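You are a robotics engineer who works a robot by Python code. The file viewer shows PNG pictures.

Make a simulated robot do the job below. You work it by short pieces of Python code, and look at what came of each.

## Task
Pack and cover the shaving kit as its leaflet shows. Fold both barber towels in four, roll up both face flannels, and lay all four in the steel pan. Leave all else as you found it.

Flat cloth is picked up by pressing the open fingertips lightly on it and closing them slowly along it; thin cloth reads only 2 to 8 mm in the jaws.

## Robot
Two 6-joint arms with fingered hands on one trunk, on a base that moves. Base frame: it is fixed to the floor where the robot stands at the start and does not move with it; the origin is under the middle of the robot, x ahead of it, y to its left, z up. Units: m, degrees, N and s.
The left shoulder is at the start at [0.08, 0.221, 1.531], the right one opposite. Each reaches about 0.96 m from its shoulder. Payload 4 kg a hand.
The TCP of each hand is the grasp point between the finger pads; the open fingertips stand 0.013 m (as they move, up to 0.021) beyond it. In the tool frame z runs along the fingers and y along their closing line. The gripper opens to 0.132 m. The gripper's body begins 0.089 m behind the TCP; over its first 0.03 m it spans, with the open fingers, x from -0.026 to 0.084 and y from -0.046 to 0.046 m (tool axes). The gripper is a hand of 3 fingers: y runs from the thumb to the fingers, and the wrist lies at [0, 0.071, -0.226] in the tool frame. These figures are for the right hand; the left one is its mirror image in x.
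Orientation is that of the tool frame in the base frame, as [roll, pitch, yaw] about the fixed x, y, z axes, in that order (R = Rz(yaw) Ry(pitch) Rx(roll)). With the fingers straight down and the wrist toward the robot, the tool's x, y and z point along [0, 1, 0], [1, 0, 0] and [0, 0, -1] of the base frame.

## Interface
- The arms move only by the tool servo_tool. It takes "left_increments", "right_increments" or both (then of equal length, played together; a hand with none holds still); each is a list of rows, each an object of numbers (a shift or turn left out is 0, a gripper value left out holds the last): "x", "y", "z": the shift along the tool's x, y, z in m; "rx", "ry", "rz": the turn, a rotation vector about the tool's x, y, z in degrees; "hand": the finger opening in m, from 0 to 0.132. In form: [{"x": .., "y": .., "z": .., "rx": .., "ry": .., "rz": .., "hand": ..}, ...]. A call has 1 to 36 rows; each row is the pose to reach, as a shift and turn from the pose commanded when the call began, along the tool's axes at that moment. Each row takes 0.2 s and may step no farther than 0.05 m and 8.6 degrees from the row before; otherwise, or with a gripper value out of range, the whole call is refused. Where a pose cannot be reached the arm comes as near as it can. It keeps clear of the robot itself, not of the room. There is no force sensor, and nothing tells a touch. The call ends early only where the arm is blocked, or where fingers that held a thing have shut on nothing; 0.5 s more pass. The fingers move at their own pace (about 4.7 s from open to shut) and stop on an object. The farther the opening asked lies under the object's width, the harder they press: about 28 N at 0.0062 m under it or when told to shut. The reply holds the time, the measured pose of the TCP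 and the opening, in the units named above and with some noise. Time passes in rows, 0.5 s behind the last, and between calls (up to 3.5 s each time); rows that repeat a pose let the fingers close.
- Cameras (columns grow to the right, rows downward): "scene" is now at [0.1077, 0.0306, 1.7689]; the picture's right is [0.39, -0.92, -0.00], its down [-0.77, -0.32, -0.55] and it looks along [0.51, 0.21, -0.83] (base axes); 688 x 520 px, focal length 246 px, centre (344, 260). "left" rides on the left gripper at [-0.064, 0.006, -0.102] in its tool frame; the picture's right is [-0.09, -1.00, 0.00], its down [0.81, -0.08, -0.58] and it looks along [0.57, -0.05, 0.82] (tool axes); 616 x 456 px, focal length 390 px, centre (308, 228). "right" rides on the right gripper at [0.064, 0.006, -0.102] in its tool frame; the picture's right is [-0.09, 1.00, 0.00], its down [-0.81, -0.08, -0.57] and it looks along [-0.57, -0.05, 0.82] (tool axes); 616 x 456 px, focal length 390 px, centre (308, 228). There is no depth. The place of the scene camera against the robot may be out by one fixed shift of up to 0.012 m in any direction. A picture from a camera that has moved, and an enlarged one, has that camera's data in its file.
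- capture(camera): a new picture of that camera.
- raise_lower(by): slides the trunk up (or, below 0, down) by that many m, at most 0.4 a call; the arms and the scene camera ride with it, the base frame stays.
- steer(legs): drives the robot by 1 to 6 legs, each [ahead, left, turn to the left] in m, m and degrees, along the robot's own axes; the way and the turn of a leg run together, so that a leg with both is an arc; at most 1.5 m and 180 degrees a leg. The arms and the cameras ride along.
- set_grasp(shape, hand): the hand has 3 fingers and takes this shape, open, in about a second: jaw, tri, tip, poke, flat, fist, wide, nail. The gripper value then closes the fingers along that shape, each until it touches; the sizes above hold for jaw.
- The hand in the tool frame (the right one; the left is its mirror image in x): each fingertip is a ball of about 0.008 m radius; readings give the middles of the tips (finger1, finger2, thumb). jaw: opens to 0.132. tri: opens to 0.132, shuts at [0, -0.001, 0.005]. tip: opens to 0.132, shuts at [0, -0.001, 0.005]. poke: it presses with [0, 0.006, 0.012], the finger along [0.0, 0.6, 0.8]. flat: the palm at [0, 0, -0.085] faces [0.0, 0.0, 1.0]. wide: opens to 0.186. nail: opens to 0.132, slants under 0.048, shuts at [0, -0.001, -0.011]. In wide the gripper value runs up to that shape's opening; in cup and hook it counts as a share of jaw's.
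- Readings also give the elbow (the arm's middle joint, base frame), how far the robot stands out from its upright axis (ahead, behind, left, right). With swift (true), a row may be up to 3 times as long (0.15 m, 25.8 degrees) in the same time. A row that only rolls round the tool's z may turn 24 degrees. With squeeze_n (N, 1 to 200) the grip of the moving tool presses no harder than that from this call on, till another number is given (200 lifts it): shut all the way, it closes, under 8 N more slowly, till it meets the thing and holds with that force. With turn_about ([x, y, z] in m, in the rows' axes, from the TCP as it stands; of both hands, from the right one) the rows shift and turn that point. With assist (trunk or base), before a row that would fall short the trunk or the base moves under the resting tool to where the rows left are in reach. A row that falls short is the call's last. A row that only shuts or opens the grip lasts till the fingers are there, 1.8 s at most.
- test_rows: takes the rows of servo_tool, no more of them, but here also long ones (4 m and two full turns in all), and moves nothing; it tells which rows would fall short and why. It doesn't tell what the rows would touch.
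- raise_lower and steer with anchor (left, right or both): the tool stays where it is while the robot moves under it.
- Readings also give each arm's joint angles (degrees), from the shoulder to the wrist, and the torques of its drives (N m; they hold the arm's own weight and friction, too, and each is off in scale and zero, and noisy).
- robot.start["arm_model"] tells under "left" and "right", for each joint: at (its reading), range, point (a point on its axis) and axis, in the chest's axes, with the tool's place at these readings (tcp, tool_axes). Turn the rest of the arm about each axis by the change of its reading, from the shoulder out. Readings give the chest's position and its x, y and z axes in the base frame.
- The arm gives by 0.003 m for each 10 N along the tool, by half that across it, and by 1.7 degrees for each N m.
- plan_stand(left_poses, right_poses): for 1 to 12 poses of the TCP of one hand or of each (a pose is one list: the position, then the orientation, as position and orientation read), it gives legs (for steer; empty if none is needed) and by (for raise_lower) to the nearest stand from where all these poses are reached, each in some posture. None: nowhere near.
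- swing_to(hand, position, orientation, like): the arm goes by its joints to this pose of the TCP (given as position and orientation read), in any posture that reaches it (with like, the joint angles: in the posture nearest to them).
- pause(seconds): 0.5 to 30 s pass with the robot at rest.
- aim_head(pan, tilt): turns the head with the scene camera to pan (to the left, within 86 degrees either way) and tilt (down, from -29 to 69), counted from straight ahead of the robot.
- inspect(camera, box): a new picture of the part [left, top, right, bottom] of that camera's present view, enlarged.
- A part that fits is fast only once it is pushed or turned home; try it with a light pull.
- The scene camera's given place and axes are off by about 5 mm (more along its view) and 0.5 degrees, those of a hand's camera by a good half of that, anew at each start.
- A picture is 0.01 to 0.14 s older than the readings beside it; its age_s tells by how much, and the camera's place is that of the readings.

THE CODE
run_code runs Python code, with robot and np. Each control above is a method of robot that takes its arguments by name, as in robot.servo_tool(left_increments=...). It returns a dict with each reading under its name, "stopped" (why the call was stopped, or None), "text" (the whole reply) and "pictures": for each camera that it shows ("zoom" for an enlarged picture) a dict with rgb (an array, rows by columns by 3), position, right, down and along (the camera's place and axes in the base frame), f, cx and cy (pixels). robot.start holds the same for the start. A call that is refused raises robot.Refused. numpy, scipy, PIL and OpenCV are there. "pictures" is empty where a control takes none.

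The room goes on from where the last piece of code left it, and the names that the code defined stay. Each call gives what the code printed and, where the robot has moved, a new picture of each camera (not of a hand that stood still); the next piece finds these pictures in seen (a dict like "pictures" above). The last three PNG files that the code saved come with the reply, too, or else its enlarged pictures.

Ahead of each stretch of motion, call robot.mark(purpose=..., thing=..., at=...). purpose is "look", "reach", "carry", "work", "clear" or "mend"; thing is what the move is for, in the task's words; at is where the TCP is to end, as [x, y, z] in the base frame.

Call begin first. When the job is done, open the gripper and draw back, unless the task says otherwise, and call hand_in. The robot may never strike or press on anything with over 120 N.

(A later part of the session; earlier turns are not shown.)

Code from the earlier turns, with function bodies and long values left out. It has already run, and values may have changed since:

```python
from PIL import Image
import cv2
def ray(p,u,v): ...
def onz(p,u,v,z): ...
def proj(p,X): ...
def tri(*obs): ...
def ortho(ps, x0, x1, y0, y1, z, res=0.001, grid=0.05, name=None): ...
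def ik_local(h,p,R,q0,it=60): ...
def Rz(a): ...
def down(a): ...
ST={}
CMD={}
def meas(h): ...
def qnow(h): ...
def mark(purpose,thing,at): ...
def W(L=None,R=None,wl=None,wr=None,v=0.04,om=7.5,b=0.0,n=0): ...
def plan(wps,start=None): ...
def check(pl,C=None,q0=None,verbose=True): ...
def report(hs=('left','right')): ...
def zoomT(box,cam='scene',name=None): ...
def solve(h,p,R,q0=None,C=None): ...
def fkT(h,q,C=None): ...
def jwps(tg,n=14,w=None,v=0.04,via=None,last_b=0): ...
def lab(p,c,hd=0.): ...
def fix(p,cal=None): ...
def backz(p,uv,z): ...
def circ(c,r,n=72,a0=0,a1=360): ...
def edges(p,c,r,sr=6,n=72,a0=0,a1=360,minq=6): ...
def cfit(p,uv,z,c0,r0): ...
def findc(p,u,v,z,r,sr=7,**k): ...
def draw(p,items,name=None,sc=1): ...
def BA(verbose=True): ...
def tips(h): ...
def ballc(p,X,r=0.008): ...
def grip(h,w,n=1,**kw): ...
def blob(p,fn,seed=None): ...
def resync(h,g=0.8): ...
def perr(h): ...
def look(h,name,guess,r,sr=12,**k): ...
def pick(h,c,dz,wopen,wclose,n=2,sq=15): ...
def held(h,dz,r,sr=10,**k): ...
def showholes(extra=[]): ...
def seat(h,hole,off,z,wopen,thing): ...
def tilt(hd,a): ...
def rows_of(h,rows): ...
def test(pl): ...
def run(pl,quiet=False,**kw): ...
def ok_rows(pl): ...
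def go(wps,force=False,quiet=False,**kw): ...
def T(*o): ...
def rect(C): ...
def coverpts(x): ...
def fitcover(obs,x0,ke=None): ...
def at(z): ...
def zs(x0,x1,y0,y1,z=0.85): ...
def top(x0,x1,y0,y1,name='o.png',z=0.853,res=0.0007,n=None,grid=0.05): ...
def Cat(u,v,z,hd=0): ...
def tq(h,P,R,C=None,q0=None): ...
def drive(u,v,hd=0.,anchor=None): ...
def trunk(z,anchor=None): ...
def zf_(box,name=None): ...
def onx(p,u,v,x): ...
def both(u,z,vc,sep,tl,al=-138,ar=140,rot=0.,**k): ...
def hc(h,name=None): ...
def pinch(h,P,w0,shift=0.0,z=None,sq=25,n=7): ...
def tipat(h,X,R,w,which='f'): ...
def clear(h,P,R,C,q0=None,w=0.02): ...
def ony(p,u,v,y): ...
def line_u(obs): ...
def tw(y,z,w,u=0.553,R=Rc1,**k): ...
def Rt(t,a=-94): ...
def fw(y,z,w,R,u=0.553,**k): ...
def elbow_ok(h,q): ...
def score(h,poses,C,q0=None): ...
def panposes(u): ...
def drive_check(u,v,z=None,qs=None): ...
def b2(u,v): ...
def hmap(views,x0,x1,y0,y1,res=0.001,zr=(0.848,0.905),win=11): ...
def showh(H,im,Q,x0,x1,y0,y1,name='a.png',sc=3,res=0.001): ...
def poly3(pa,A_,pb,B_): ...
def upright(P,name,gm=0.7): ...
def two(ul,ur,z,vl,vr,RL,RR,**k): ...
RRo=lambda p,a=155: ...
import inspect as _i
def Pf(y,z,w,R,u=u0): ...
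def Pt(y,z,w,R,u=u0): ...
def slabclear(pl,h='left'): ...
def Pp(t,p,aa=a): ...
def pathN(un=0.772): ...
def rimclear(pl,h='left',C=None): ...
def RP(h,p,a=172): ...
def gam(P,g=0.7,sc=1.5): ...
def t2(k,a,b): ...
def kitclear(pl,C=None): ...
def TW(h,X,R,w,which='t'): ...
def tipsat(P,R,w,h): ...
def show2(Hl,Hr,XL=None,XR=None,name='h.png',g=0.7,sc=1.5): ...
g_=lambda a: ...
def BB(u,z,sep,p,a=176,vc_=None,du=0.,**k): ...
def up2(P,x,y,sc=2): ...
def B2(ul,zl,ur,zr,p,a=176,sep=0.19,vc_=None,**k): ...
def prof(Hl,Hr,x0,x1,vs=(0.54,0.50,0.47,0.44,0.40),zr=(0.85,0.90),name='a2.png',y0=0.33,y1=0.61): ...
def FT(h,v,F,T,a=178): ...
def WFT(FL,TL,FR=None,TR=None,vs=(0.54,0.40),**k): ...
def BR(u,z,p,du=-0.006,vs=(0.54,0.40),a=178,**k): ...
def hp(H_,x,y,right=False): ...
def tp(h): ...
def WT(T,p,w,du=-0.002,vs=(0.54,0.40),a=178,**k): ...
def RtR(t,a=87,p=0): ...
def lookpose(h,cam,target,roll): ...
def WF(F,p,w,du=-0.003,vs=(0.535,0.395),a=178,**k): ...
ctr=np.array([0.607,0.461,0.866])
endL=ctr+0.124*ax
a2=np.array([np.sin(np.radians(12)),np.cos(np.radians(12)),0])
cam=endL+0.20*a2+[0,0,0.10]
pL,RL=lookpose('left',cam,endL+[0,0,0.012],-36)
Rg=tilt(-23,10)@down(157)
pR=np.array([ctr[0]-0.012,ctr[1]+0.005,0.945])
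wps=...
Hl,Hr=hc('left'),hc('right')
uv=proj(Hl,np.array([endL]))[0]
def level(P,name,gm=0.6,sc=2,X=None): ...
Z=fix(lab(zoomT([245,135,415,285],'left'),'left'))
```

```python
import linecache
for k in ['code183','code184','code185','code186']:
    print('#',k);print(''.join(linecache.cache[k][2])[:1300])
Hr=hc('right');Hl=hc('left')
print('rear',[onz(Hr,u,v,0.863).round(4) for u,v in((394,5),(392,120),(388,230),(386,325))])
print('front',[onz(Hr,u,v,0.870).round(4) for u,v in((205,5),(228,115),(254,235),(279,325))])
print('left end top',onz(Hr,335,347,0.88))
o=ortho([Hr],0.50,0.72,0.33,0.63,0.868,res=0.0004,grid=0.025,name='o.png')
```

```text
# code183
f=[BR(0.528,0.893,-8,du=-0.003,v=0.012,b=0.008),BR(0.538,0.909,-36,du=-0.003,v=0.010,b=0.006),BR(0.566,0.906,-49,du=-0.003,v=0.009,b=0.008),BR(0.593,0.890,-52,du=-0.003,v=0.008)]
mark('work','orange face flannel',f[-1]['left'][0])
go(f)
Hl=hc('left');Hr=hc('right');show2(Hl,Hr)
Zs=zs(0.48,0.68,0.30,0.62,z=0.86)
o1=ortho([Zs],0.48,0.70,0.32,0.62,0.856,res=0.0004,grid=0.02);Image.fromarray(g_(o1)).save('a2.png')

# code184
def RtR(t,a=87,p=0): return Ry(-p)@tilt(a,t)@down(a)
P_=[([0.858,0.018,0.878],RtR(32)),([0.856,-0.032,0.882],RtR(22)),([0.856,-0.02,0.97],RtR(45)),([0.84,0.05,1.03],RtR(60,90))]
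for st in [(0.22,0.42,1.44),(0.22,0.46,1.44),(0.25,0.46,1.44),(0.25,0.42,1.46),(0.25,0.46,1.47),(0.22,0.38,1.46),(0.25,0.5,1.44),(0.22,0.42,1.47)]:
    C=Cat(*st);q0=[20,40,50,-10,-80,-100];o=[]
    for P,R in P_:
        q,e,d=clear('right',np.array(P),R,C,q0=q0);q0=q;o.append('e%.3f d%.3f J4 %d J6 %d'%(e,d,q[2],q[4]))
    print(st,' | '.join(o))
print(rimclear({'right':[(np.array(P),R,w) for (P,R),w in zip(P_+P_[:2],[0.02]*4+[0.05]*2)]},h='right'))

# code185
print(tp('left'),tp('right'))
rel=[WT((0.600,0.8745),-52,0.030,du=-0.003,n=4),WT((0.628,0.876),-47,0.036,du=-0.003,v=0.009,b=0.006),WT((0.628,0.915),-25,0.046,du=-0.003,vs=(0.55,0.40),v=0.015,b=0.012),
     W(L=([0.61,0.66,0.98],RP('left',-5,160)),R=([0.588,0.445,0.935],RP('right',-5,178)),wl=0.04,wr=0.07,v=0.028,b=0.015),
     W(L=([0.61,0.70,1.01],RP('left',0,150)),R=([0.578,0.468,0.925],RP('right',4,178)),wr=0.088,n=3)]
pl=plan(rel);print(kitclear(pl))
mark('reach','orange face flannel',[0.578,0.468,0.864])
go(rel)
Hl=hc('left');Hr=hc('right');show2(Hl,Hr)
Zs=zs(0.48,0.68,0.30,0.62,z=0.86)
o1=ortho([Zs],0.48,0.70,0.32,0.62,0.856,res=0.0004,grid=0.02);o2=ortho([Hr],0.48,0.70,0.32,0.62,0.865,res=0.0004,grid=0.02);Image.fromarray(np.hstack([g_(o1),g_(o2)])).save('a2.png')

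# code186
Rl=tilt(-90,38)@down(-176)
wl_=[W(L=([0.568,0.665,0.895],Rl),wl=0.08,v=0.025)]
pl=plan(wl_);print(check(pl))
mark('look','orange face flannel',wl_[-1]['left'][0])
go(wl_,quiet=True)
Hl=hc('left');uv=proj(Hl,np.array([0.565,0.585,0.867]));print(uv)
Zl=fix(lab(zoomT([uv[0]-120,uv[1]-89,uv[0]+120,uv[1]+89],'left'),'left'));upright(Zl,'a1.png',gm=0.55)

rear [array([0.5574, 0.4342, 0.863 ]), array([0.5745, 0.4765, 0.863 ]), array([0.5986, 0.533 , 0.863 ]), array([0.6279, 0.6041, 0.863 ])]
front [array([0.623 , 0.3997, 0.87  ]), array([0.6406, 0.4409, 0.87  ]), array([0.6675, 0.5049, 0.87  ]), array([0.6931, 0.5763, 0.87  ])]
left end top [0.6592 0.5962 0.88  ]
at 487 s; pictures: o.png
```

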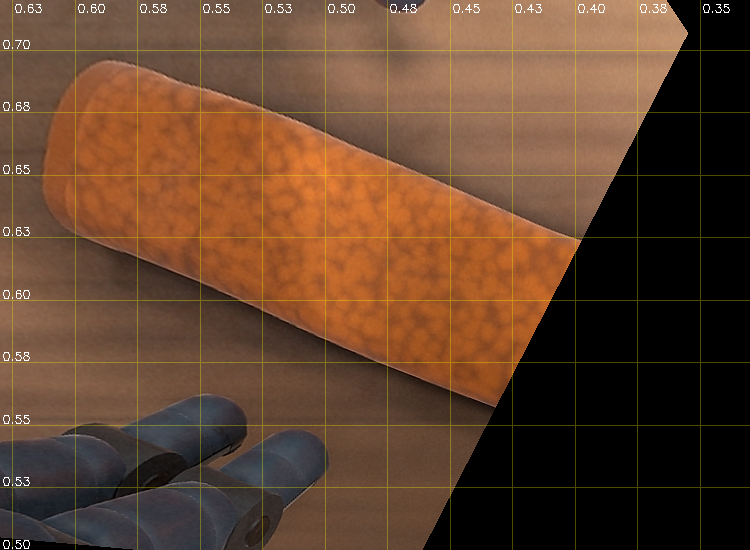

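```python
def Rax(hd,p):
    "thumb behind, fingers ahead along heading hd; tips lean ahead by p"
    return tilt(hd,p)@down(hd)
def TF(O,hd,T,F):
    "pose and opening: thumb tip at T=(s,z), fingertips at F=(s,z); s from O along hd"
    d=np.array(F)-np.array(T);L=np.hypot(*d);s=np.sqrt(L*L-0.001**2);p=np.degrees(np.arctan2(d[1],d[0])+np.arctan2(0.001,s));R=Rax(hd,p)
    m=(np.array(F)+np.array(T))/2;n=Rz(hd)@np.array([1.,0,0])
    return (np.array([O[0],O[1],0])+m[0]*n+[0,0,m[1]]-R@np.array([0,0,0.0045]),R),max(s-0.016,0.)
def WTF(O,hd,T,F,**k):
    P,w=TF(O,hd,T,F);return W(R=P,wr=w,**k)
O_=(0.5825,0.4955);hd_=-22.5
Pa,wa=TF(O_,hd_,(-0.014,0.895),(0.036,0.907))
mid=[W(R=(CMD['right'][0]+(Pa[0]+[0,0,0.02]-CMD['right'][0])*s,tilt(hd_,10+3*s)@down(157-179.5*s)),wr=0.095-0.06*s,om=8.2,b=0.02) for s in (1/3,2/3)]
w1=mid+[W(R=Pa,wr=wa,om=8.2,b=0.008),WTF(O_,hd_,(-0.013,0.870),(0.034,0.884),v=0.011),WTF(O_,hd_,(-0.012,0.8590),(0.034,0.8705),v=0.006)]
pl=plan(w1);print(check(pl),ok_rows(pl),kitclear(pl),len(pl['right']))
p,R,w=pl['right'][-1];print(p,w,p+R@np.array([0,w/2+0.008,0.005]),p+R@np.array([0,-w/2-0.008,0.004]))
print(robot.test_rows(right_increments=rows_of('right',pl['right']))['text'])
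```

```text
right rows 28 ikerr 0.1696@14 qmin [ -40    9   80  -51 -115 -116] qmax [-29  25 101  22 -88  60] dq 11.0 leaf 0.358 tab 0.084
arm-arm 0.072
['right hand would fall short: row 8, 9, 10, 11, 12, 13, 14, 15, 16, 17, 18, 19, 20, 21, 22, 23, 24, 25, 26, 27, 28 (row 8: joint 5 at its end (1 is at the shoulder); short by 0.002 m and 7.0 degrees; another posture of the arm reaches the last pose; with assist the robot looks for a place from which the rows are in reach)']
False False 0.147 28
[0.5916 0.4917 0.8691] 0.03140516849458507 [0.6139 0.4825 0.8705] [0.5714 0.5001 0.859 ]
right hand would fall short: row 8, 9, 10, 11, 12, 13, 14, 15, 16, 17, 18, 19, 20, 21, 22, 23, 24, 25, 26, 27, 28 (row 8: joint 5 at its end (1 is at the shoulder); short by 0.002 m and 7.0 degrees; another posture of the arm reaches the last pose; with assist the robot looks for a place from which the rows are in reach)
right fingertips at the last pose, as now bent (base frame): [[0.562, 0.579, 0.879], [0.557, 0.555, 0.879], [0.455, 0.592, 0.851]]
at 487 s; pictures: scene
```

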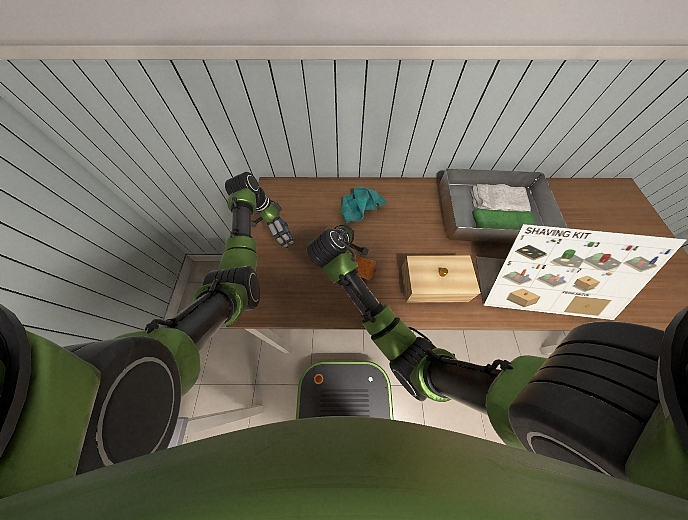

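```python
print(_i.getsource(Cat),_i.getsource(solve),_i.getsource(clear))
for st in [(0.09,0.46,1.44),(0.09,0.46,1.55),(0.09,0.46,1.65),(0.15,0.46,1.6),(0.22,0.46,1.44),(0.22,0.46,1.55),(0.22,0.46,1.65),(0.22,0.46,1.72)]:
    C=Cat(*st);q=qnow('right');o=[]
    for p,R,w in pl['right']:
        q,e=ik_local('right',C[1].T@(p-C[0]),C[1].T@R,q);o.append(e)
    print(st,'%.3f last %.3f'%(max(o[3:]),o[-1]),q.round())
print(robot.start['arm_model']['right'])
```

```text
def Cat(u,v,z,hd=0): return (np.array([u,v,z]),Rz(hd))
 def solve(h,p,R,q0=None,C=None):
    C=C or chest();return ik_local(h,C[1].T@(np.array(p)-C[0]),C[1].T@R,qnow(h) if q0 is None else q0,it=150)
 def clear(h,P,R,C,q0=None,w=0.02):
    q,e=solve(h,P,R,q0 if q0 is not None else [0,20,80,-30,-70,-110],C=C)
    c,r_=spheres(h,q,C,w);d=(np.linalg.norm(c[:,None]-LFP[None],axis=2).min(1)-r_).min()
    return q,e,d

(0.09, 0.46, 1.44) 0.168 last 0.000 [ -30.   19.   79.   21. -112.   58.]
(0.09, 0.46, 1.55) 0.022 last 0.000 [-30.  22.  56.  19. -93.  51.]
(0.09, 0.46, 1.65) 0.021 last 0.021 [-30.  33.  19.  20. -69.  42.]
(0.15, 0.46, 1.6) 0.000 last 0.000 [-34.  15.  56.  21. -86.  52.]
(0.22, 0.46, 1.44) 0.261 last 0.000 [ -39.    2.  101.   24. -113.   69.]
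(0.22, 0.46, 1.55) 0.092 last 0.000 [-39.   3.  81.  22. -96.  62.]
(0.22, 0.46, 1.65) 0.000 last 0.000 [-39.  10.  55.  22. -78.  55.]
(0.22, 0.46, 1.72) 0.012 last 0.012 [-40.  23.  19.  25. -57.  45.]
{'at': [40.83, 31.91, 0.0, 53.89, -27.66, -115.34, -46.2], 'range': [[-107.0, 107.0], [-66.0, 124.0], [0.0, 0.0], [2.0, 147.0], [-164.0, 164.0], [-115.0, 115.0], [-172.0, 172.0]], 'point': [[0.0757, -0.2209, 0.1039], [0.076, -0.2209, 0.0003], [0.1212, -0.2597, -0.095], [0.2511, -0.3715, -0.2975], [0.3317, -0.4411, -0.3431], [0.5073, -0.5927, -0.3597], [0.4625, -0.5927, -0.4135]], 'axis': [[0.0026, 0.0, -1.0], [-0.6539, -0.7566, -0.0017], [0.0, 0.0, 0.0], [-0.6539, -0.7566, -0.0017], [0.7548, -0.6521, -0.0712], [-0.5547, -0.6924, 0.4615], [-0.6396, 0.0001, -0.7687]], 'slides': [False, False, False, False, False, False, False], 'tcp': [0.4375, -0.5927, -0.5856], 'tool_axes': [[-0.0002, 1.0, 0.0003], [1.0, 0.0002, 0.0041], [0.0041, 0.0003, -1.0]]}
at 487 s; pictures: none, as the robot has not moved
```

```python
def turn_path(lean,lh):
    out=[]
    for s in (0.25,0.5,0.75):
        Rm=tilt(lh,lean*np.sin(np.pi*s)**0.7)@tilt(hd_,10+4*s)@down(157-179.5*s)
        out.append(W(R=(CMD['right'][0]+(Pa[0]+[0,0,0.03]-CMD['right'][0])*s,Rm),wr=0.095-0.06*s,om=8.2,b=0.03))
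    return out
for lean,lh in((15,20),(20,20),(25,20),(20,40),(25,40),(30,30)):
    w1=turn_path(lean,lh)+[W(R=Pa,wr=wa,om=8.2,b=0.008),WTF(O_,hd_,(-0.013,0.870),(0.034,0.884),v=0.011),WTF(O_,hd_,(-0.012,0.8590),(0.034,0.8705),v=0.006)]
    pl=plan(w1);print(lean,lh);check(pl)
```

```text
15 20
right rows 28 ikerr 0.1107@15 qmin [ -42    8   80  -53 -115 -115] qmax [-29  19 102  22 -86  60] dq 9.0 leaf 0.358 tab 0.084
arm-arm 0.082
20 20
right rows 28 ikerr 0.0853@16 qmin [ -43    7   80  -54 -115 -115] qmax [-29  19 102  22 -85  60] dq 9.0 leaf 0.358 tab 0.084
arm-arm 0.084
25 20
right rows 28 ikerr 0.0619@17 qmin [ -44    6   80  -55 -115 -115] qmax [-29  19 103  22 -85  60] dq 9.0 leaf 0.358 tab 0.084
arm-arm 0.084
20 40
right rows 28 ikerr 0.0862@16 qmin [ -40    7   80  -48 -115 -115] qmax [-29  19 102  22 -86  60] dq 9.0 leaf 0.358 tab 0.084
arm-arm 0.087
25 40
right rows 28 ikerr 0.0617@17 qmin [ -40    5   80  -48 -115 -115] qmax [-29  19 104  22 -85  60] dq 9.0 leaf 0.358 tab 0.084
arm-arm 0.087
30 30
right rows 29 ikerr 0.0434@19 qmin [ -43    3   80  -52 -115 -115] qmax [-29  19 104  22 -84  60] dq 9.0 leaf 0.358 tab 0.084
arm-arm 0.087
at 487 s; pictures: none, as the robot has not moved
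```

```python
def FT2(O,hd,F,T):
    "right hand, fingers behind: fingertips at F=(s,z), thumb tip at T=(s,z); s from O along hd"
    d=np.array(T)-np.array(F);L=np.hypot(*d);s=np.sqrt(L*L-0.001**2);p=np.degrees(np.arctan2(d[1],d[0])-np.arctan2(0.001,s));R=tilt(hd,p)@down(hd+180)
    m=(np.array(F)+np.array(T))/2;n=Rz(hd)@np.array([1.,0,0])
    return (np.array([O[0],O[1],0])+m[0]*n+[0,0,m[1]]-R@np.array([0,0,0.0045]),R),max(s-0.016,0.)
def WFT2(O,hd,F,T,**k):
    P,w=FT2(O,hd,F,T);return W(R=P,wr=w,**k)
w1=[WFT2(O_,hd_,(-0.015,0.884),(0.037,0.898),n=9),WFT2(O_,hd_,(-0.013,0.870),(0.035,0.884),v=0.011),WFT2(O_,hd_,(-0.012,0.8594),(0.034,0.8705),v=0.006)]
w2=[WFT2(O_,hd_,(0.002,0.8604),(0.029,0.8700),n=5),W(wr=0.0,n=3)]
pl=plan(w1+w2);print(check(pl),kitclear(pl))
mark('reach','orange face flannel',w1[-1]['right'][0])
go(w1,quiet=True);report(['right']);print(tips('right'))
Hr=hc('right');Z=fix(lab(zoomT([225,120,435,305],'left'),'left'));level(Z,'e.png')
```

```text
right rows 22 ikerr 0.0001@10 qmin [ -44    7   88  -54  -82 -122] qmax [ -39    8  101  -44  -74 -107] dq 1.0 leaf 0.371 tab 0.083
arm-arm 0.086
True 0.16
right p [0.5929 0.4922 0.8699] err mm [1.1 0.6 0.6] deg 0.2 w 0.03 q [ -43    8   89  -48  -75 -111]
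[[0.5679 0.4895 0.8587]
 [0.577  0.5123 0.8592]
 [0.6149 0.4832 0.8717]]
at 490 s; pictures: scene, right, e.png
```

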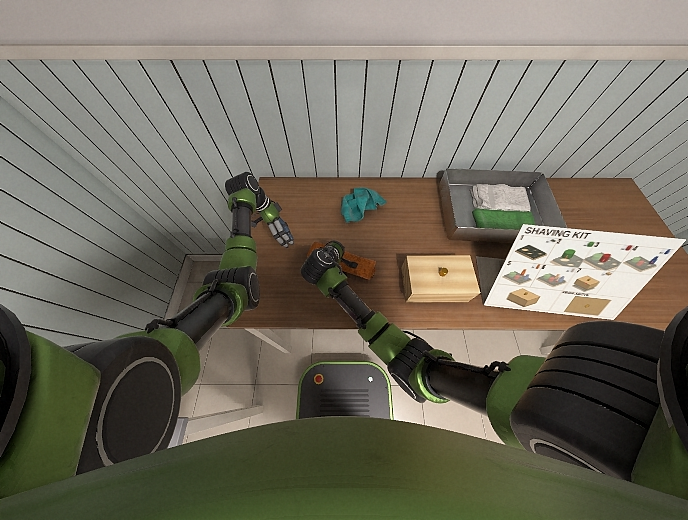

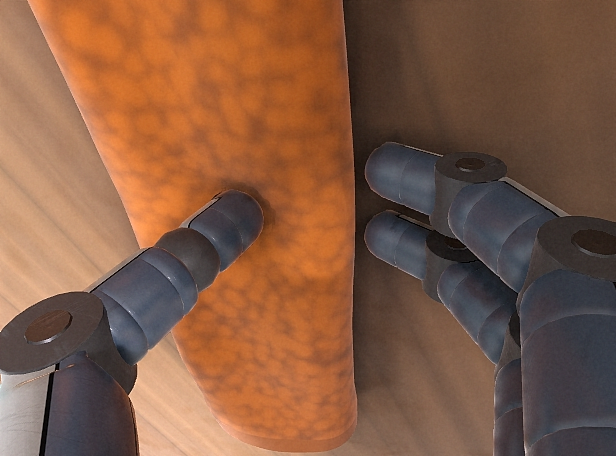

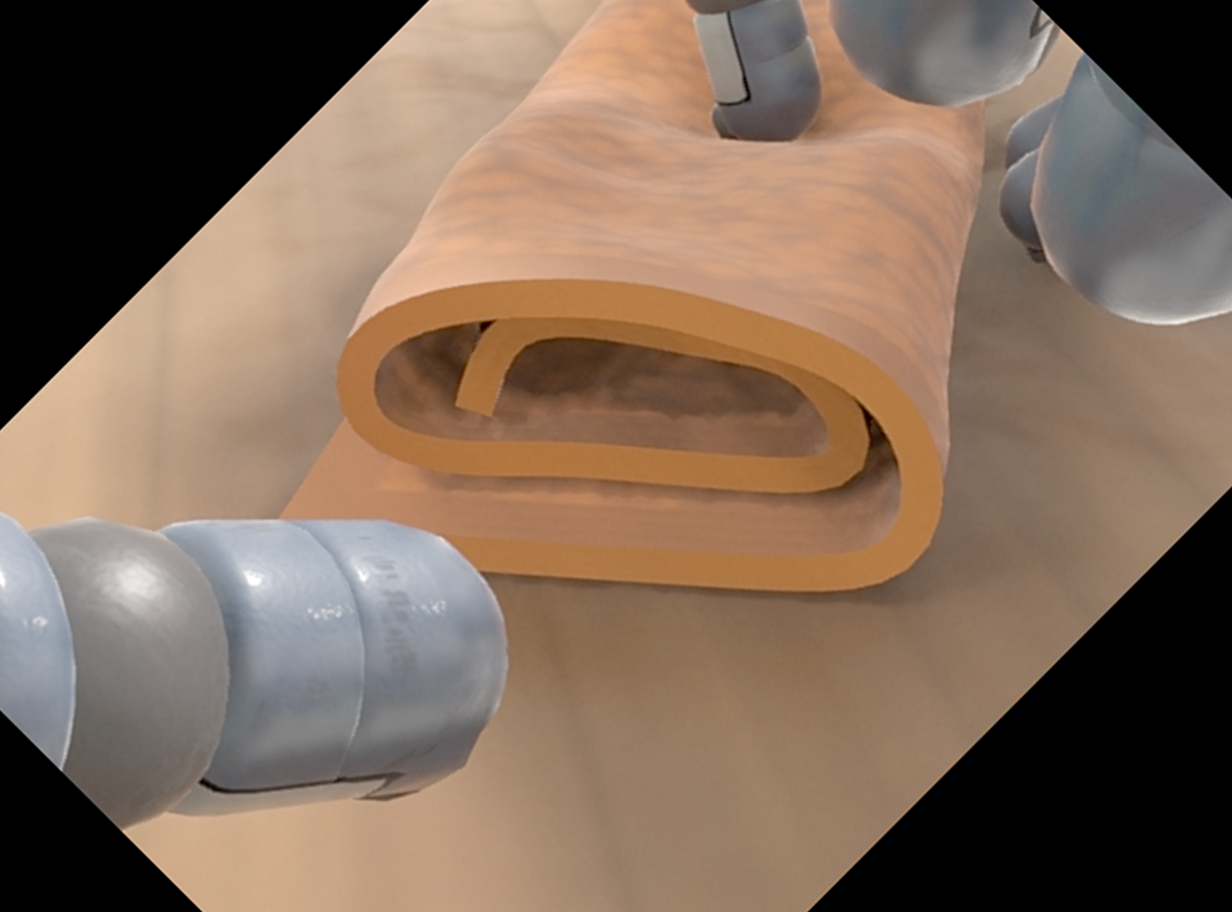

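```python
go(w2,quiet=True,squeeze_n=25);report(['right'])
Z=fix(lab(zoomT([205,105,445,315],'left'),'left'));level(Z,'e0.png')
n_=Rz(hd_)@np.array([1.,0,0]);P0=CMD['right'][0].copy()
if ST['right_gripper_width']>0.008:
    mark('carry','orange face flannel',[0.857,0.0,0.885])
    go([W(R=(P0+0.006*n_+[0,0,0.03],tilt(hd_,8)@down(157.5)),v=0.012,b=0.01),W(R=(P0+0.018*n_+[0,0,0.072],tilt(hd_,4)@down(155)),v=0.014)])
    Hl=hc('left');level(Hl,'e.png')
```

```text
right p [0.5958 0.4907 0.8703] err mm [0.2 0.7 0.8] deg 0.2 w 0.015 q [ -45    6   89  -54  -74 -107]
right rows 6 ikerr 0.0000@0 qmin [ -43    8   90  -49  -86 -123] qmax [ -37   13   96  -38  -75 -111] dq 4.0 leaf 0.372 tab 0.096
arm-arm 0.094
right p [0.6129 0.4837 0.9414] err mm [ 0.7  0.5 -0.1] deg 0.2 w 0.014 q [ -37   13   96  -38  -86 -123]
at 494 s; pictures: scene, right, e0.png, e.png
```

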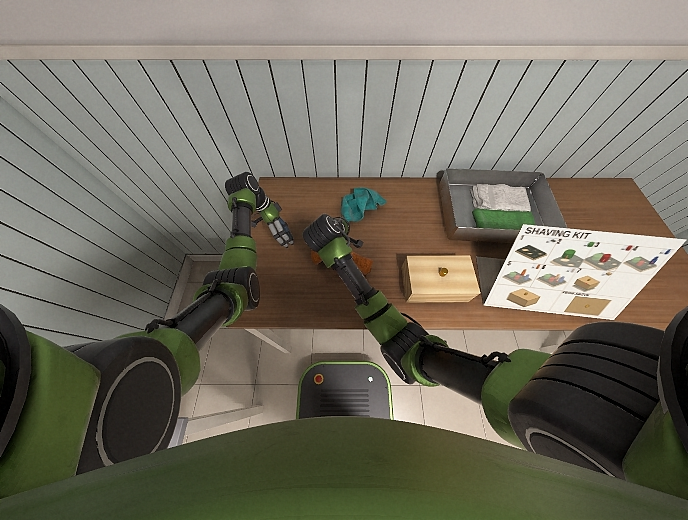

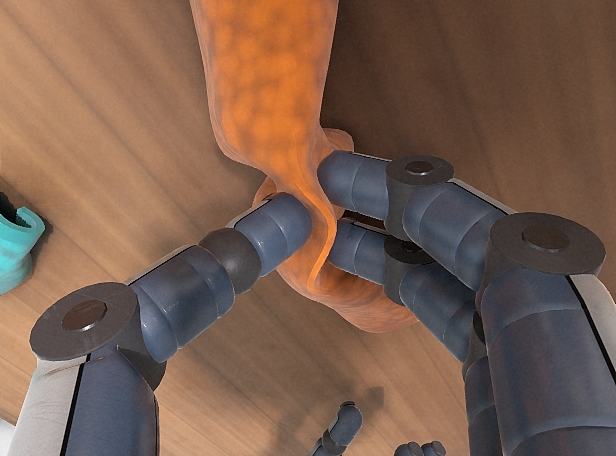

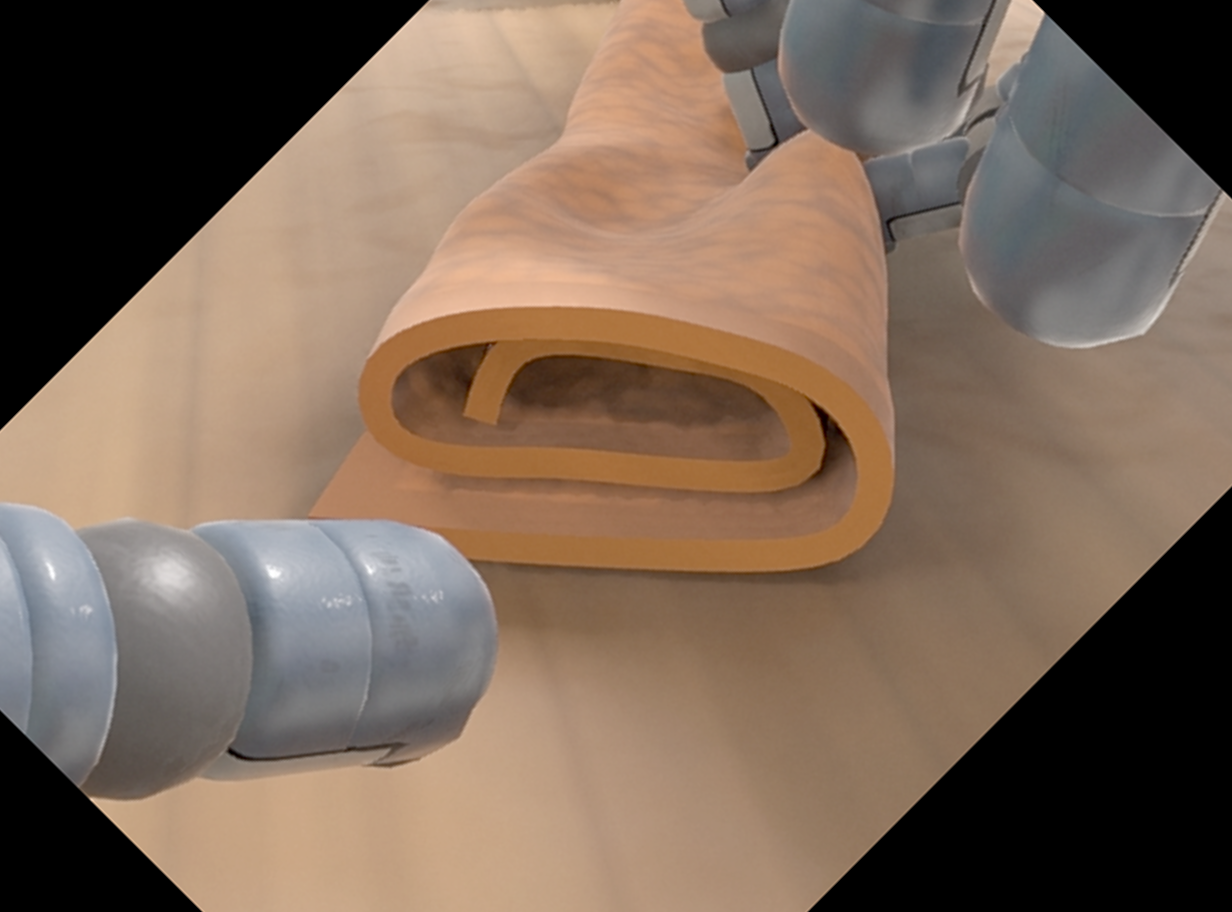

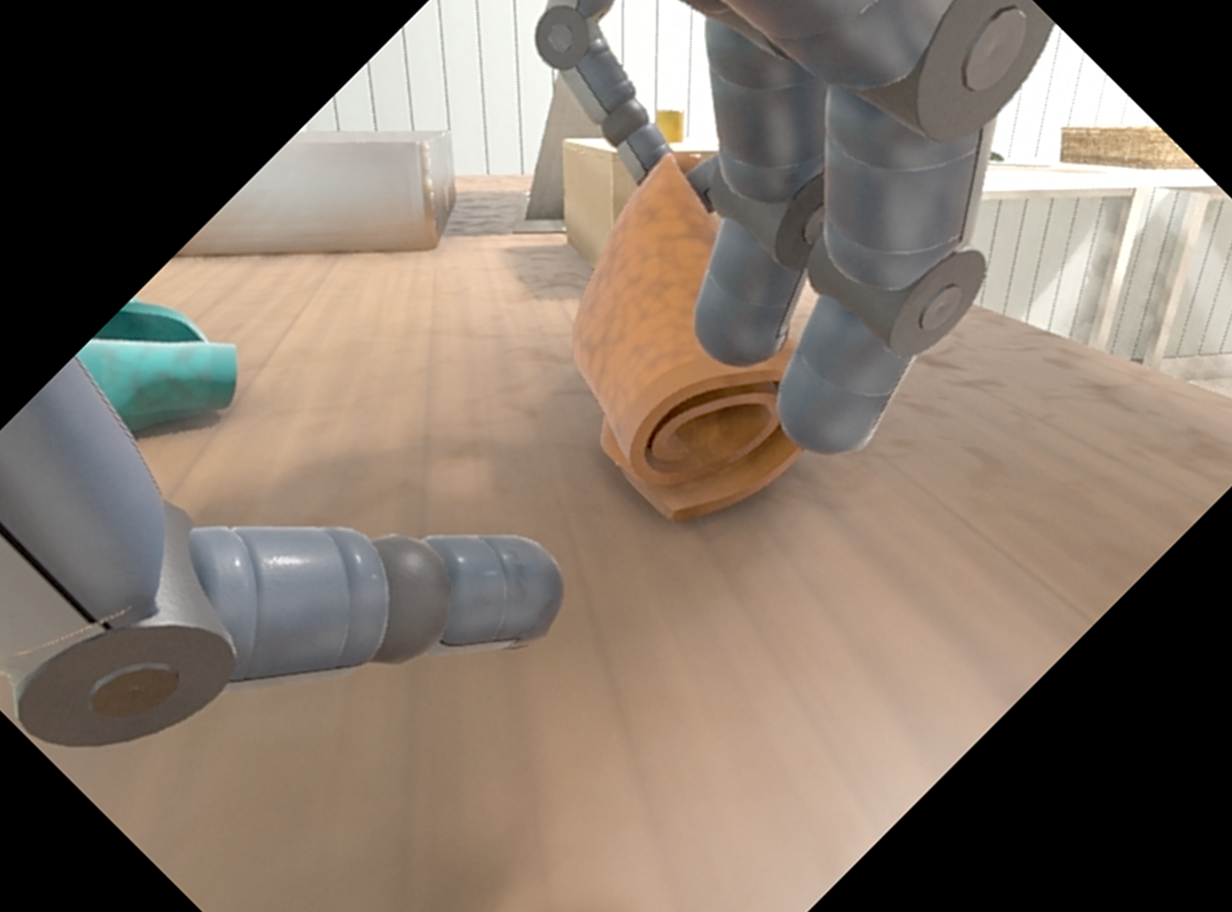

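```python
go([W(R=([0.63,0.47,0.99],tilt(hd_,8)@down(146)),v=0.016)])
Hl=hc('left');level(Hl,'e.png')
Zs=zs(0.5,0.78,0.30,0.64,z=0.90);Image.fromarray(g_(Zs['rgb'])).save('a2.png')
```

```text
right rows 4 ikerr 0.0002@0 qmin [ -37   14   97  -44  -93 -122] qmax [ -36   16   99  -39  -88 -120] dq 2.0 leaf 0.372 tab 0.171
arm-arm 0.115
right p [0.6301 0.4703 0.9905] err mm [0.1 0.3 0.5] deg 0.2 w 0.0138 q [ -37   16  100  -44  -93 -120]
at 498 s; pictures: scene, right, e.png, a2.png
```

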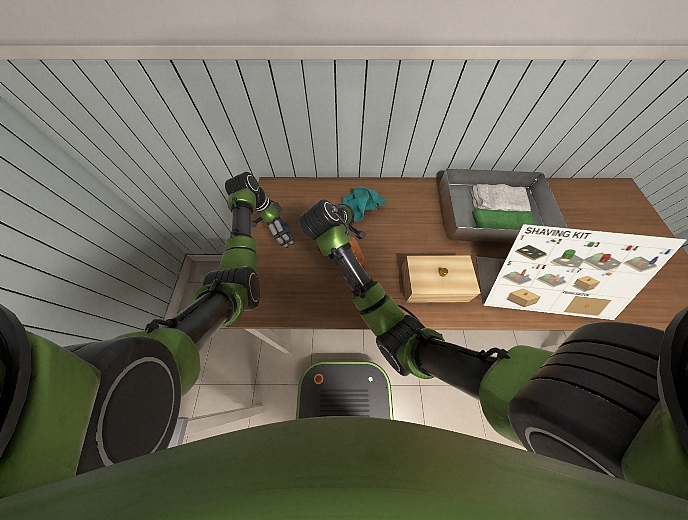

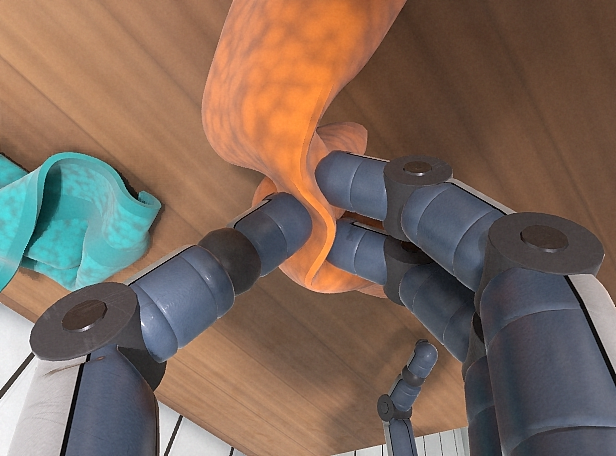

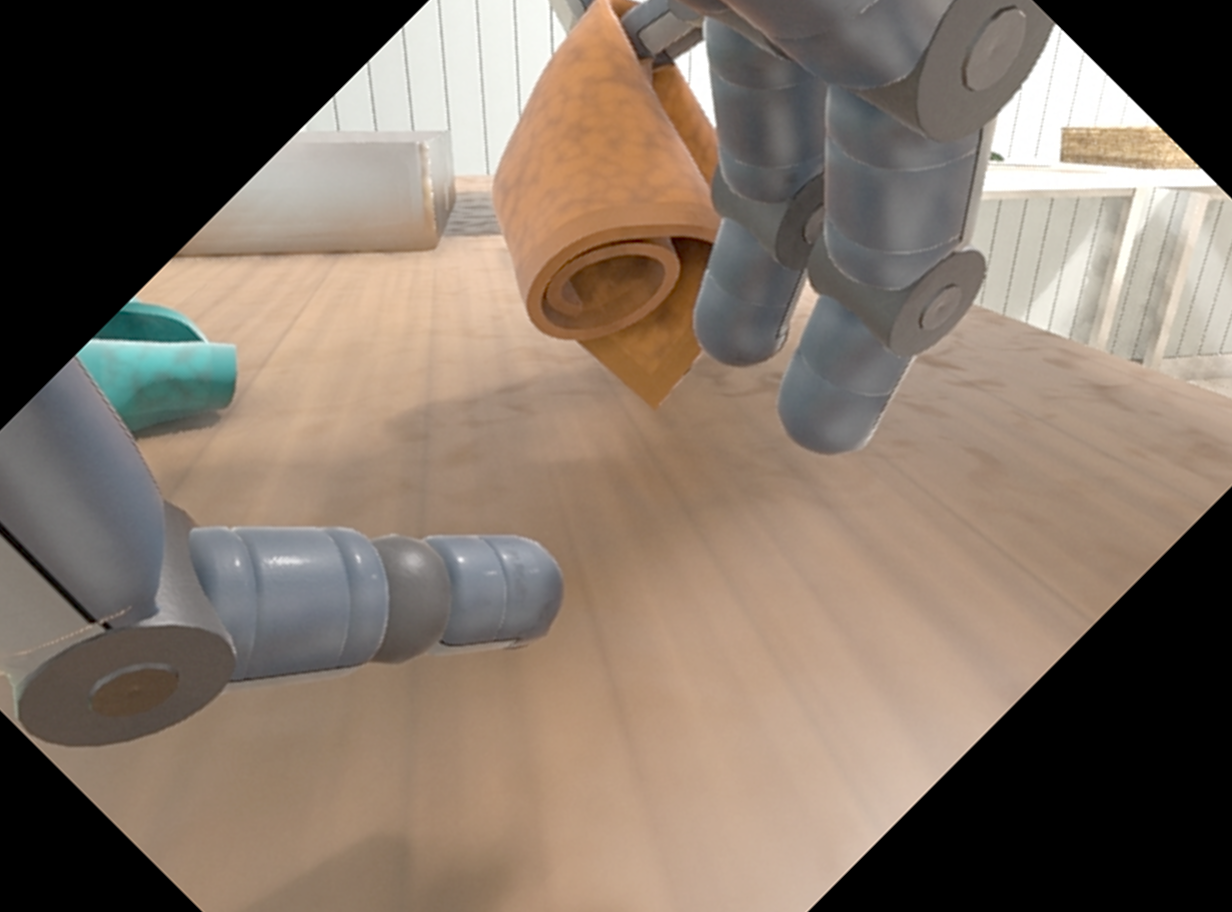

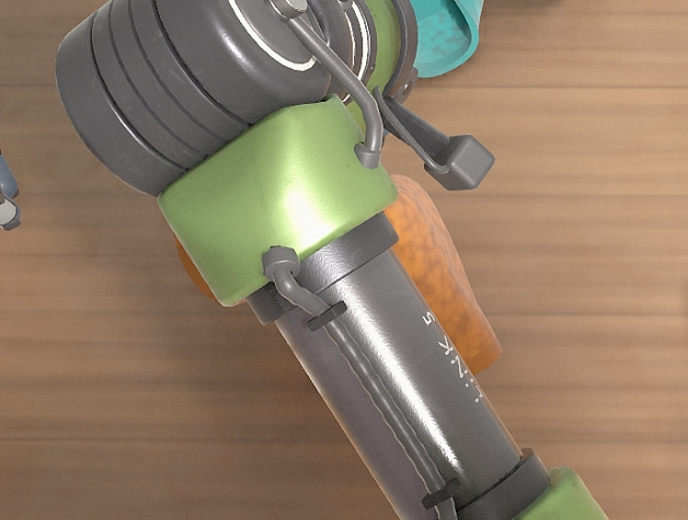

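```python
Hl=hc('left');Hr=hc('right')
def unlevel(P,x,y,sc=2):
    upv=np.array([np.dot([0,0,1],P['right']),np.dot([0,0,1],P['down'])]);a_=np.degrees(np.arctan2(upv[0],-upv[1]));h_,w_=np.asarray(P['rgb']).shape[:2]
    M=cv2.getRotationMatrix2D((w_/2,h_/2),a_,sc);M[:,2]+=[w_*(sc-1)/2,h_*(sc-1)/2];Mi=cv2.invertAffineTransform(M);return Mi@[x,y,1]
p0,R0=meas('right')
for nm,(x,y),ds in (('tail corner',(657,408),(0.125,0.14)),('end centre',(612,283),(0.11,0.125)),('end top',(630,228),(0.11,0.122)),('mid front',(494,195),(0.05,0.06))):
    o,d=ray(Hl,*unlevel(Hl,x,y));d=d/np.linalg.norm(d)
    for D in ds:
        b=d@(o-p0);disc=b*b-((o-p0)@(o-p0)-D*D)
        t=-b-np.sqrt(max(disc,0));X=o+t*d;print(nm,D,X.round(3),'rel (along y, along x, up)',np.round([(X-p0)@(Rz(146)@[1,0,0]),(X-p0)@(Rz(236)@[1,0,0]),X[2]-p0[2]],3))
o1=top(0.68,1.04,-0.38,0.10,name='o.png',z=0.87,res=0.0006)
```

```text
tail corner 0.125 [0.63  0.518 0.866] rel (along y, along x, up) [ 0.027 -0.039 -0.125]
tail corner 0.14 [0.64  0.556 0.88 ] rel (along y, along x, up) [ 0.04  -0.076 -0.11 ]
end centre 0.11 [0.653 0.55  0.918] rel (along y, along x, up) [ 0.026 -0.079 -0.072]
end centre 0.125 [0.657 0.572 0.923] rel (along y, along x, up) [ 0.035 -0.099 -0.068]
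end top 0.11 [0.65  0.563 0.935] rel (along y, along x, up) [ 0.035 -0.088 -0.055]
end top 0.122 [0.653 0.578 0.937] rel (along y, along x, up) [ 0.041 -0.102 -0.053]
mid front 0.05 [0.681 0.472 0.936] rel (along y, along x, up) [-0.041 -0.03  -0.054]
mid front 0.06 [0.681 0.472 0.936] rel (along y, along x, up) [-0.041 -0.03  -0.054]
at 498 s; pictures: o.png
```

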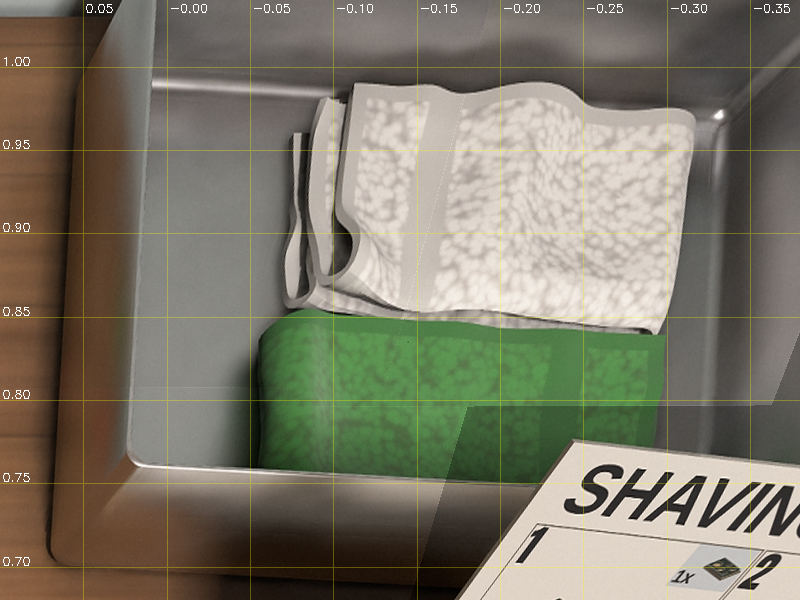

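```python
C2=Cat(0.22,0.46,1.44)
st={'right':(np.array([0.80,0.38,1.075]),RtR(0,a=125,p=10)),'left':CMD['left']}
def lay(p_=8):
    return [W(R=([0.85,0.08,1.075],RtR(0,a=92,p=p_+4)),v=0.04,b=0.05),W(R=([0.857,-0.045,1.03],RtR(0,p=p_)),v=0.03,b=0.02),W(R=([0.857,-0.05,0.965],RtR(-3,p=p_)),v=0.016),
      W(R=([0.857,-0.025,0.925],RtR(-3,p=p_)),v=0.01,b=0.01),W(R=([0.857,-0.004,0.900],RtR(8,p=p_)),v=0.008,b=0.008),W(R=([0.857,0.012,0.889],RtR(22,p=p_)),v=0.006)]
q0,e=solve('right',*st['right'],q0=qnow('right'),C=C2);print(q0.round(),e)
for p_ in(0,8,15):
    pl=plan(lay(p_),start=st);check(pl,C=C2,q0={'right':q0,'left':qnow('left')});print(rimclear(pl,h='right')[-14:])
```

```text
[ -25.   22.  106.  -45. -105. -118.] 9.723860039024233e-07
right rows 30 ikerr 0.0002@22 qmin [ -21   22   47  -44 -106 -119] qmax [  24   40  106  -17  -81 -104] dq 5.0 leaf 0.078 tab 0.100
arm-arm 0.255
[(0.083, 6), (0.075, 6), (0.067, 6), (0.06, 6), (0.053, 6), (0.047, 6), (0.043, 6), (0.039, 6), (0.035, 6), (0.032, 6), (0.028, 6), (0.026, 6), (0.023, 6), (0.02, 6)]
right rows 30 ikerr 0.0001@22 qmin [ -21   21   58  -44 -105 -118] qmax [  25   34  108  -14  -78 -102] dq 5.0 leaf 0.061 tab 0.098
arm-arm 0.255
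[(0.083, 6), (0.075, 6), (0.068, 6), (0.06, 6), (0.053, 6), (0.047, 6), (0.043, 6), (0.039, 6), (0.036, 6), (0.032, 6), (0.029, 6), (0.026, 6), (0.023, 6), (0.021, 6)]
right rows 30 ikerr 0.0001@22 qmin [ -21   20   66  -44 -104 -118] qmax [  26   30  109  -11  -74 -100] dq 5.0 leaf 0.053 tab 0.095
arm-arm 0.254
[(0.083, 6), (0.075, 6), (0.068, 6), (0.06, 6), (0.053, 6), (0.048, 6), (0.043, 6), (0.039, 6), (0.036, 6), (0.033, 6), (0.029, 6), (0.026, 6), (0.023, 6), (0.021, 6)]
at 498 s; pictures: none, as the robot has not moved
```

```python
mark('carry','orange face flannel',[0.857,0.012,0.889])
w=[W(R=([0.67,0.38,1.075],RtR(0,a=125,p=10)),L=([0.63,0.64,1.04],RP('left',0,160)),wl=0.05,v=0.025,om=6)]
go(w)
```

```text
left rows 8 ikerr 0.0000@0 qmin [ -10   12   72  -19  -93 -165] qmax [   7   28  117   17  -91 -157] dq 9.0 leaf 0.607 tab 0.120
right rows 8 ikerr 0.0000@0 qmin [ -35   17  100  -45 -104 -120] qmax [ -24   22  107  -44  -94 -119] dq 1.0 leaf 0.347 tab 0.177
arm-arm 0.072
left p [0.6301 0.6401 1.0401] err mm [0.1 0.1 0.1] deg 0.2 w 0.05 q [ -10   11  118  -19  -93 -157]
right p [0.6708 0.38   1.0755] err mm [ 0.8 -0.   0.5] deg 0.3 w 0.0135 q [ -25   22  107  -45 -105 -119]
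at 500 s; pictures: scene, right, left
```

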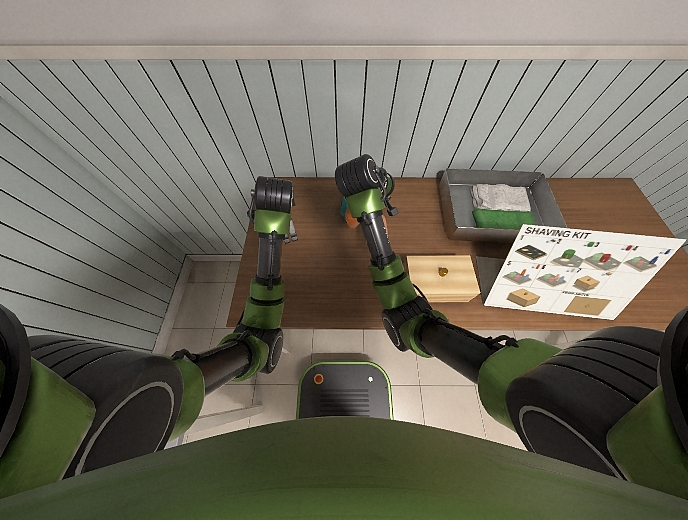

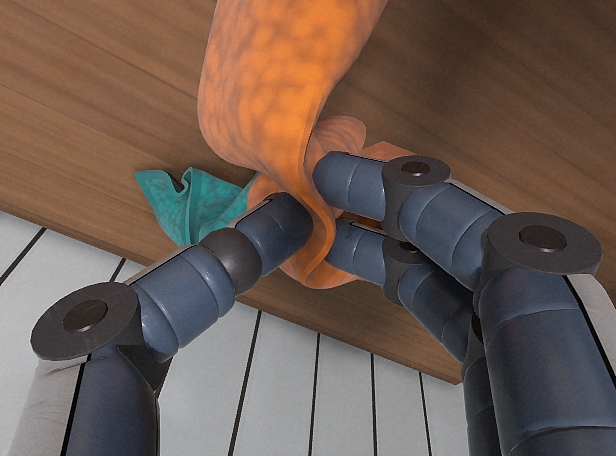

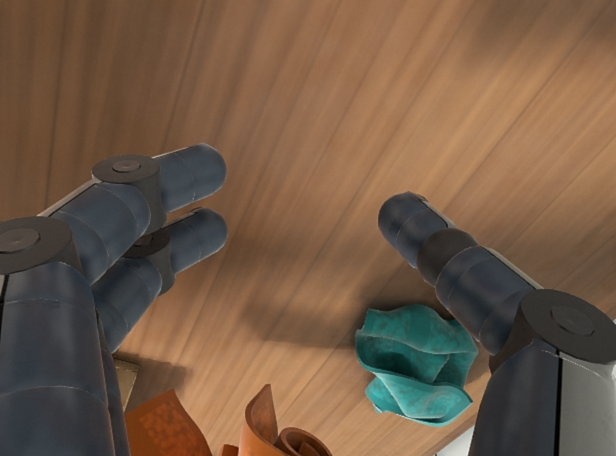

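```python
Z=fix(lab(zoomT([110,290,335,456],'left'),'left'));level(Z,'e.png',sc=1)
Zs=zs(0.55,0.85,0.25,0.55,z=0.98);Image.fromarray(g_(Zs['rgb'])).save('a2.png')
print(drive_check(0.22,0.46))
```

```text
0.29314598473827186
at 502 s; pictures: e.png, a2.png
```

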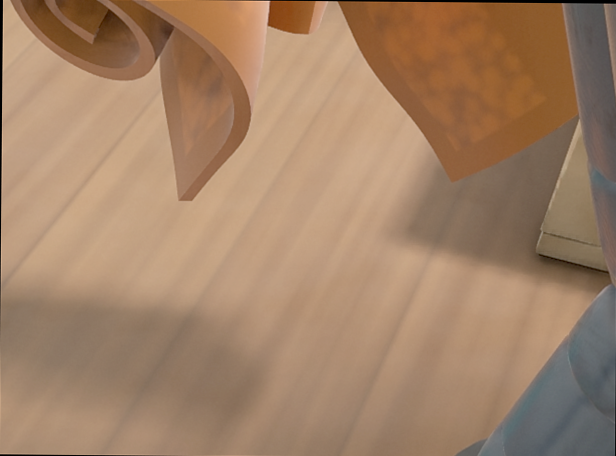

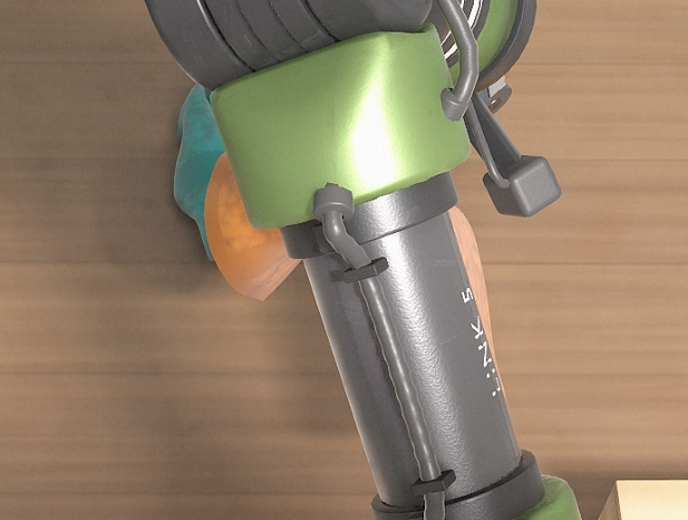

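```python
Hr=hc('right');a_=unlevel(Z,184,200,sc=1)
X,e=tri((Z,*a_),(Hr,386,141));p0=meas('right')[0]
print(X,e,np.round([(X-p0)@(Rz(125)@[1,0,0]),(X-p0)@(Rz(215)@[1,0,0]),X[2]-p0[2]],3))
if X[2]>0.935:
    drive(0.22,0.46)
    w=[W(R=([0.85,0.16,1.095],RtR(0,a=97,p=7)),v=0.03,b=0.06),W(R=([0.857,-0.035,1.085],RtR(0,p=3)),v=0.025,b=0.02),W(R=([0.857,-0.045,1.03],RtR(0,p=3)),v=0.016)]
    go(w)
    Zs=zs(0.70,1.02,-0.15,0.10,z=0.90);Image.fromarray(g_(Zs['rgb'])).save('a2.png')
```

```text
[0.6932 0.4321 0.9557] [0.0009, 0.0009] [ 0.03  -0.048 -0.12 ]
chest [0.2178 0.4599 1.4401] heading 0.2
right rows 19 ikerr 0.0000@14 qmin [ -21   23   73  -45 -108 -119] qmax [  21   40  106  -37  -93 -115] dq 4.0 leaf 0.108 tab 0.194
arm-arm 0.100
right p [ 0.8582 -0.044   1.0292] err mm [ 1.2  1.  -0.8] deg 0.3 w 0.0115 q [  21   38   74  -36  -94 -115]
at 509 s; pictures: scene, right, left, a2.png
```

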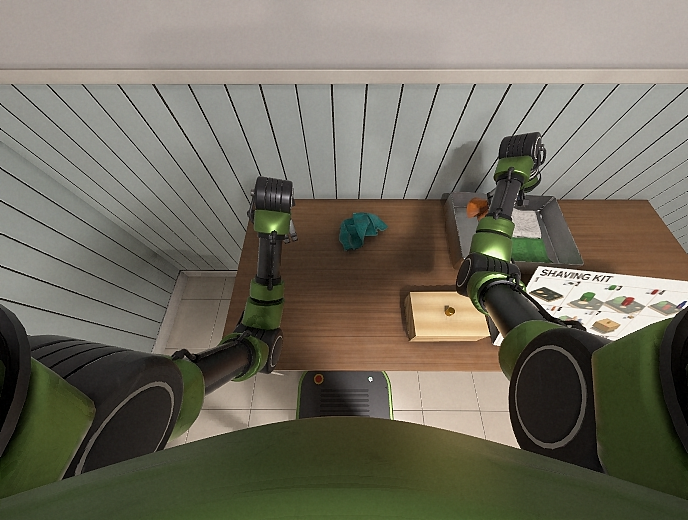

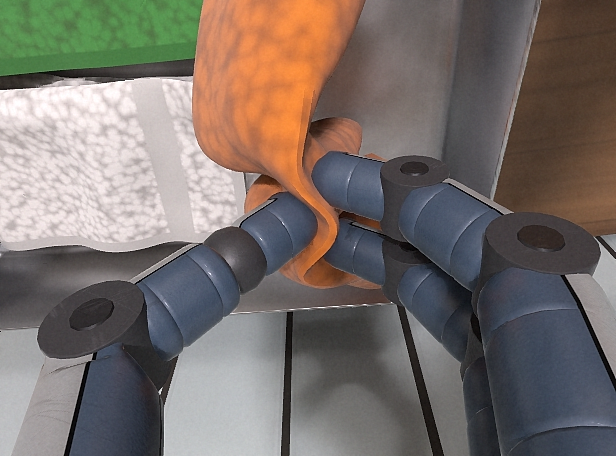

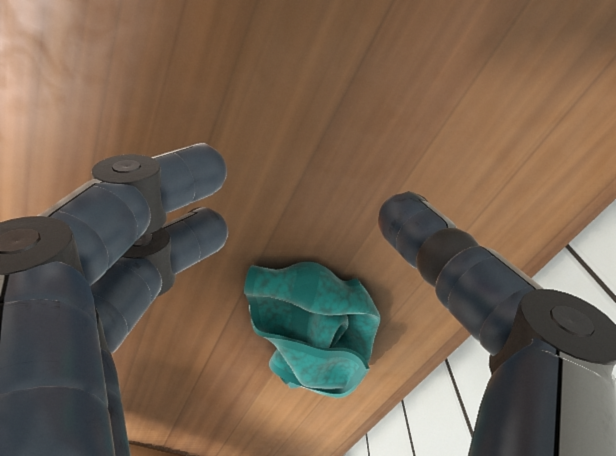

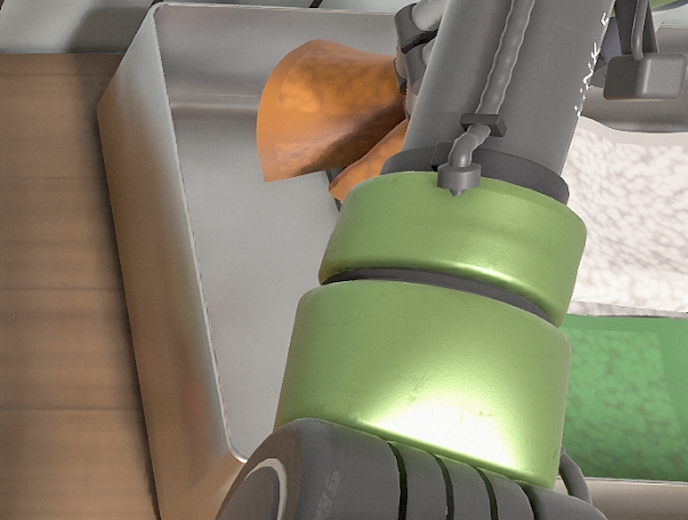

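```python
w=[W(R=([0.857,-0.058,0.980],RtR(-3,p=3)),v=0.015,b=0.008),W(R=([0.857,-0.030,0.942],RtR(-5,p=3)),v=0.010,b=0.01),W(R=([0.857,-0.004,0.906],RtR(2,p=3)),v=0.009,b=0.008),W(R=([0.857,0.008,0.888],RtR(16,p=3)),v=0.007)]
pl=plan(w);print(rimclear(pl,h='right')[-4:])
go(w)
Zs=zs(0.70,1.02,-0.15,0.10,z=0.87);Image.fromarray(g_(Zs['rgb'])).save('a2.png')
```

```text
[(0.028, 6), (0.025, 6), (0.023, 6), (0.022, 6)]
right rows 17 ikerr 0.0001@12 qmin [  18   33   55  -42  -91 -114] qmax [  22   37   72  -22  -80 -103] dq 4.0 leaf 0.081 tab 0.102
arm-arm 0.330
right p [0.8574 0.0088 0.8878] err mm [ 0.4  0.8 -0.2] deg 0.2 w 0.0107 q [  22   35   56  -22  -81 -107]
at 513 s; pictures: scene, right, a2.png
```

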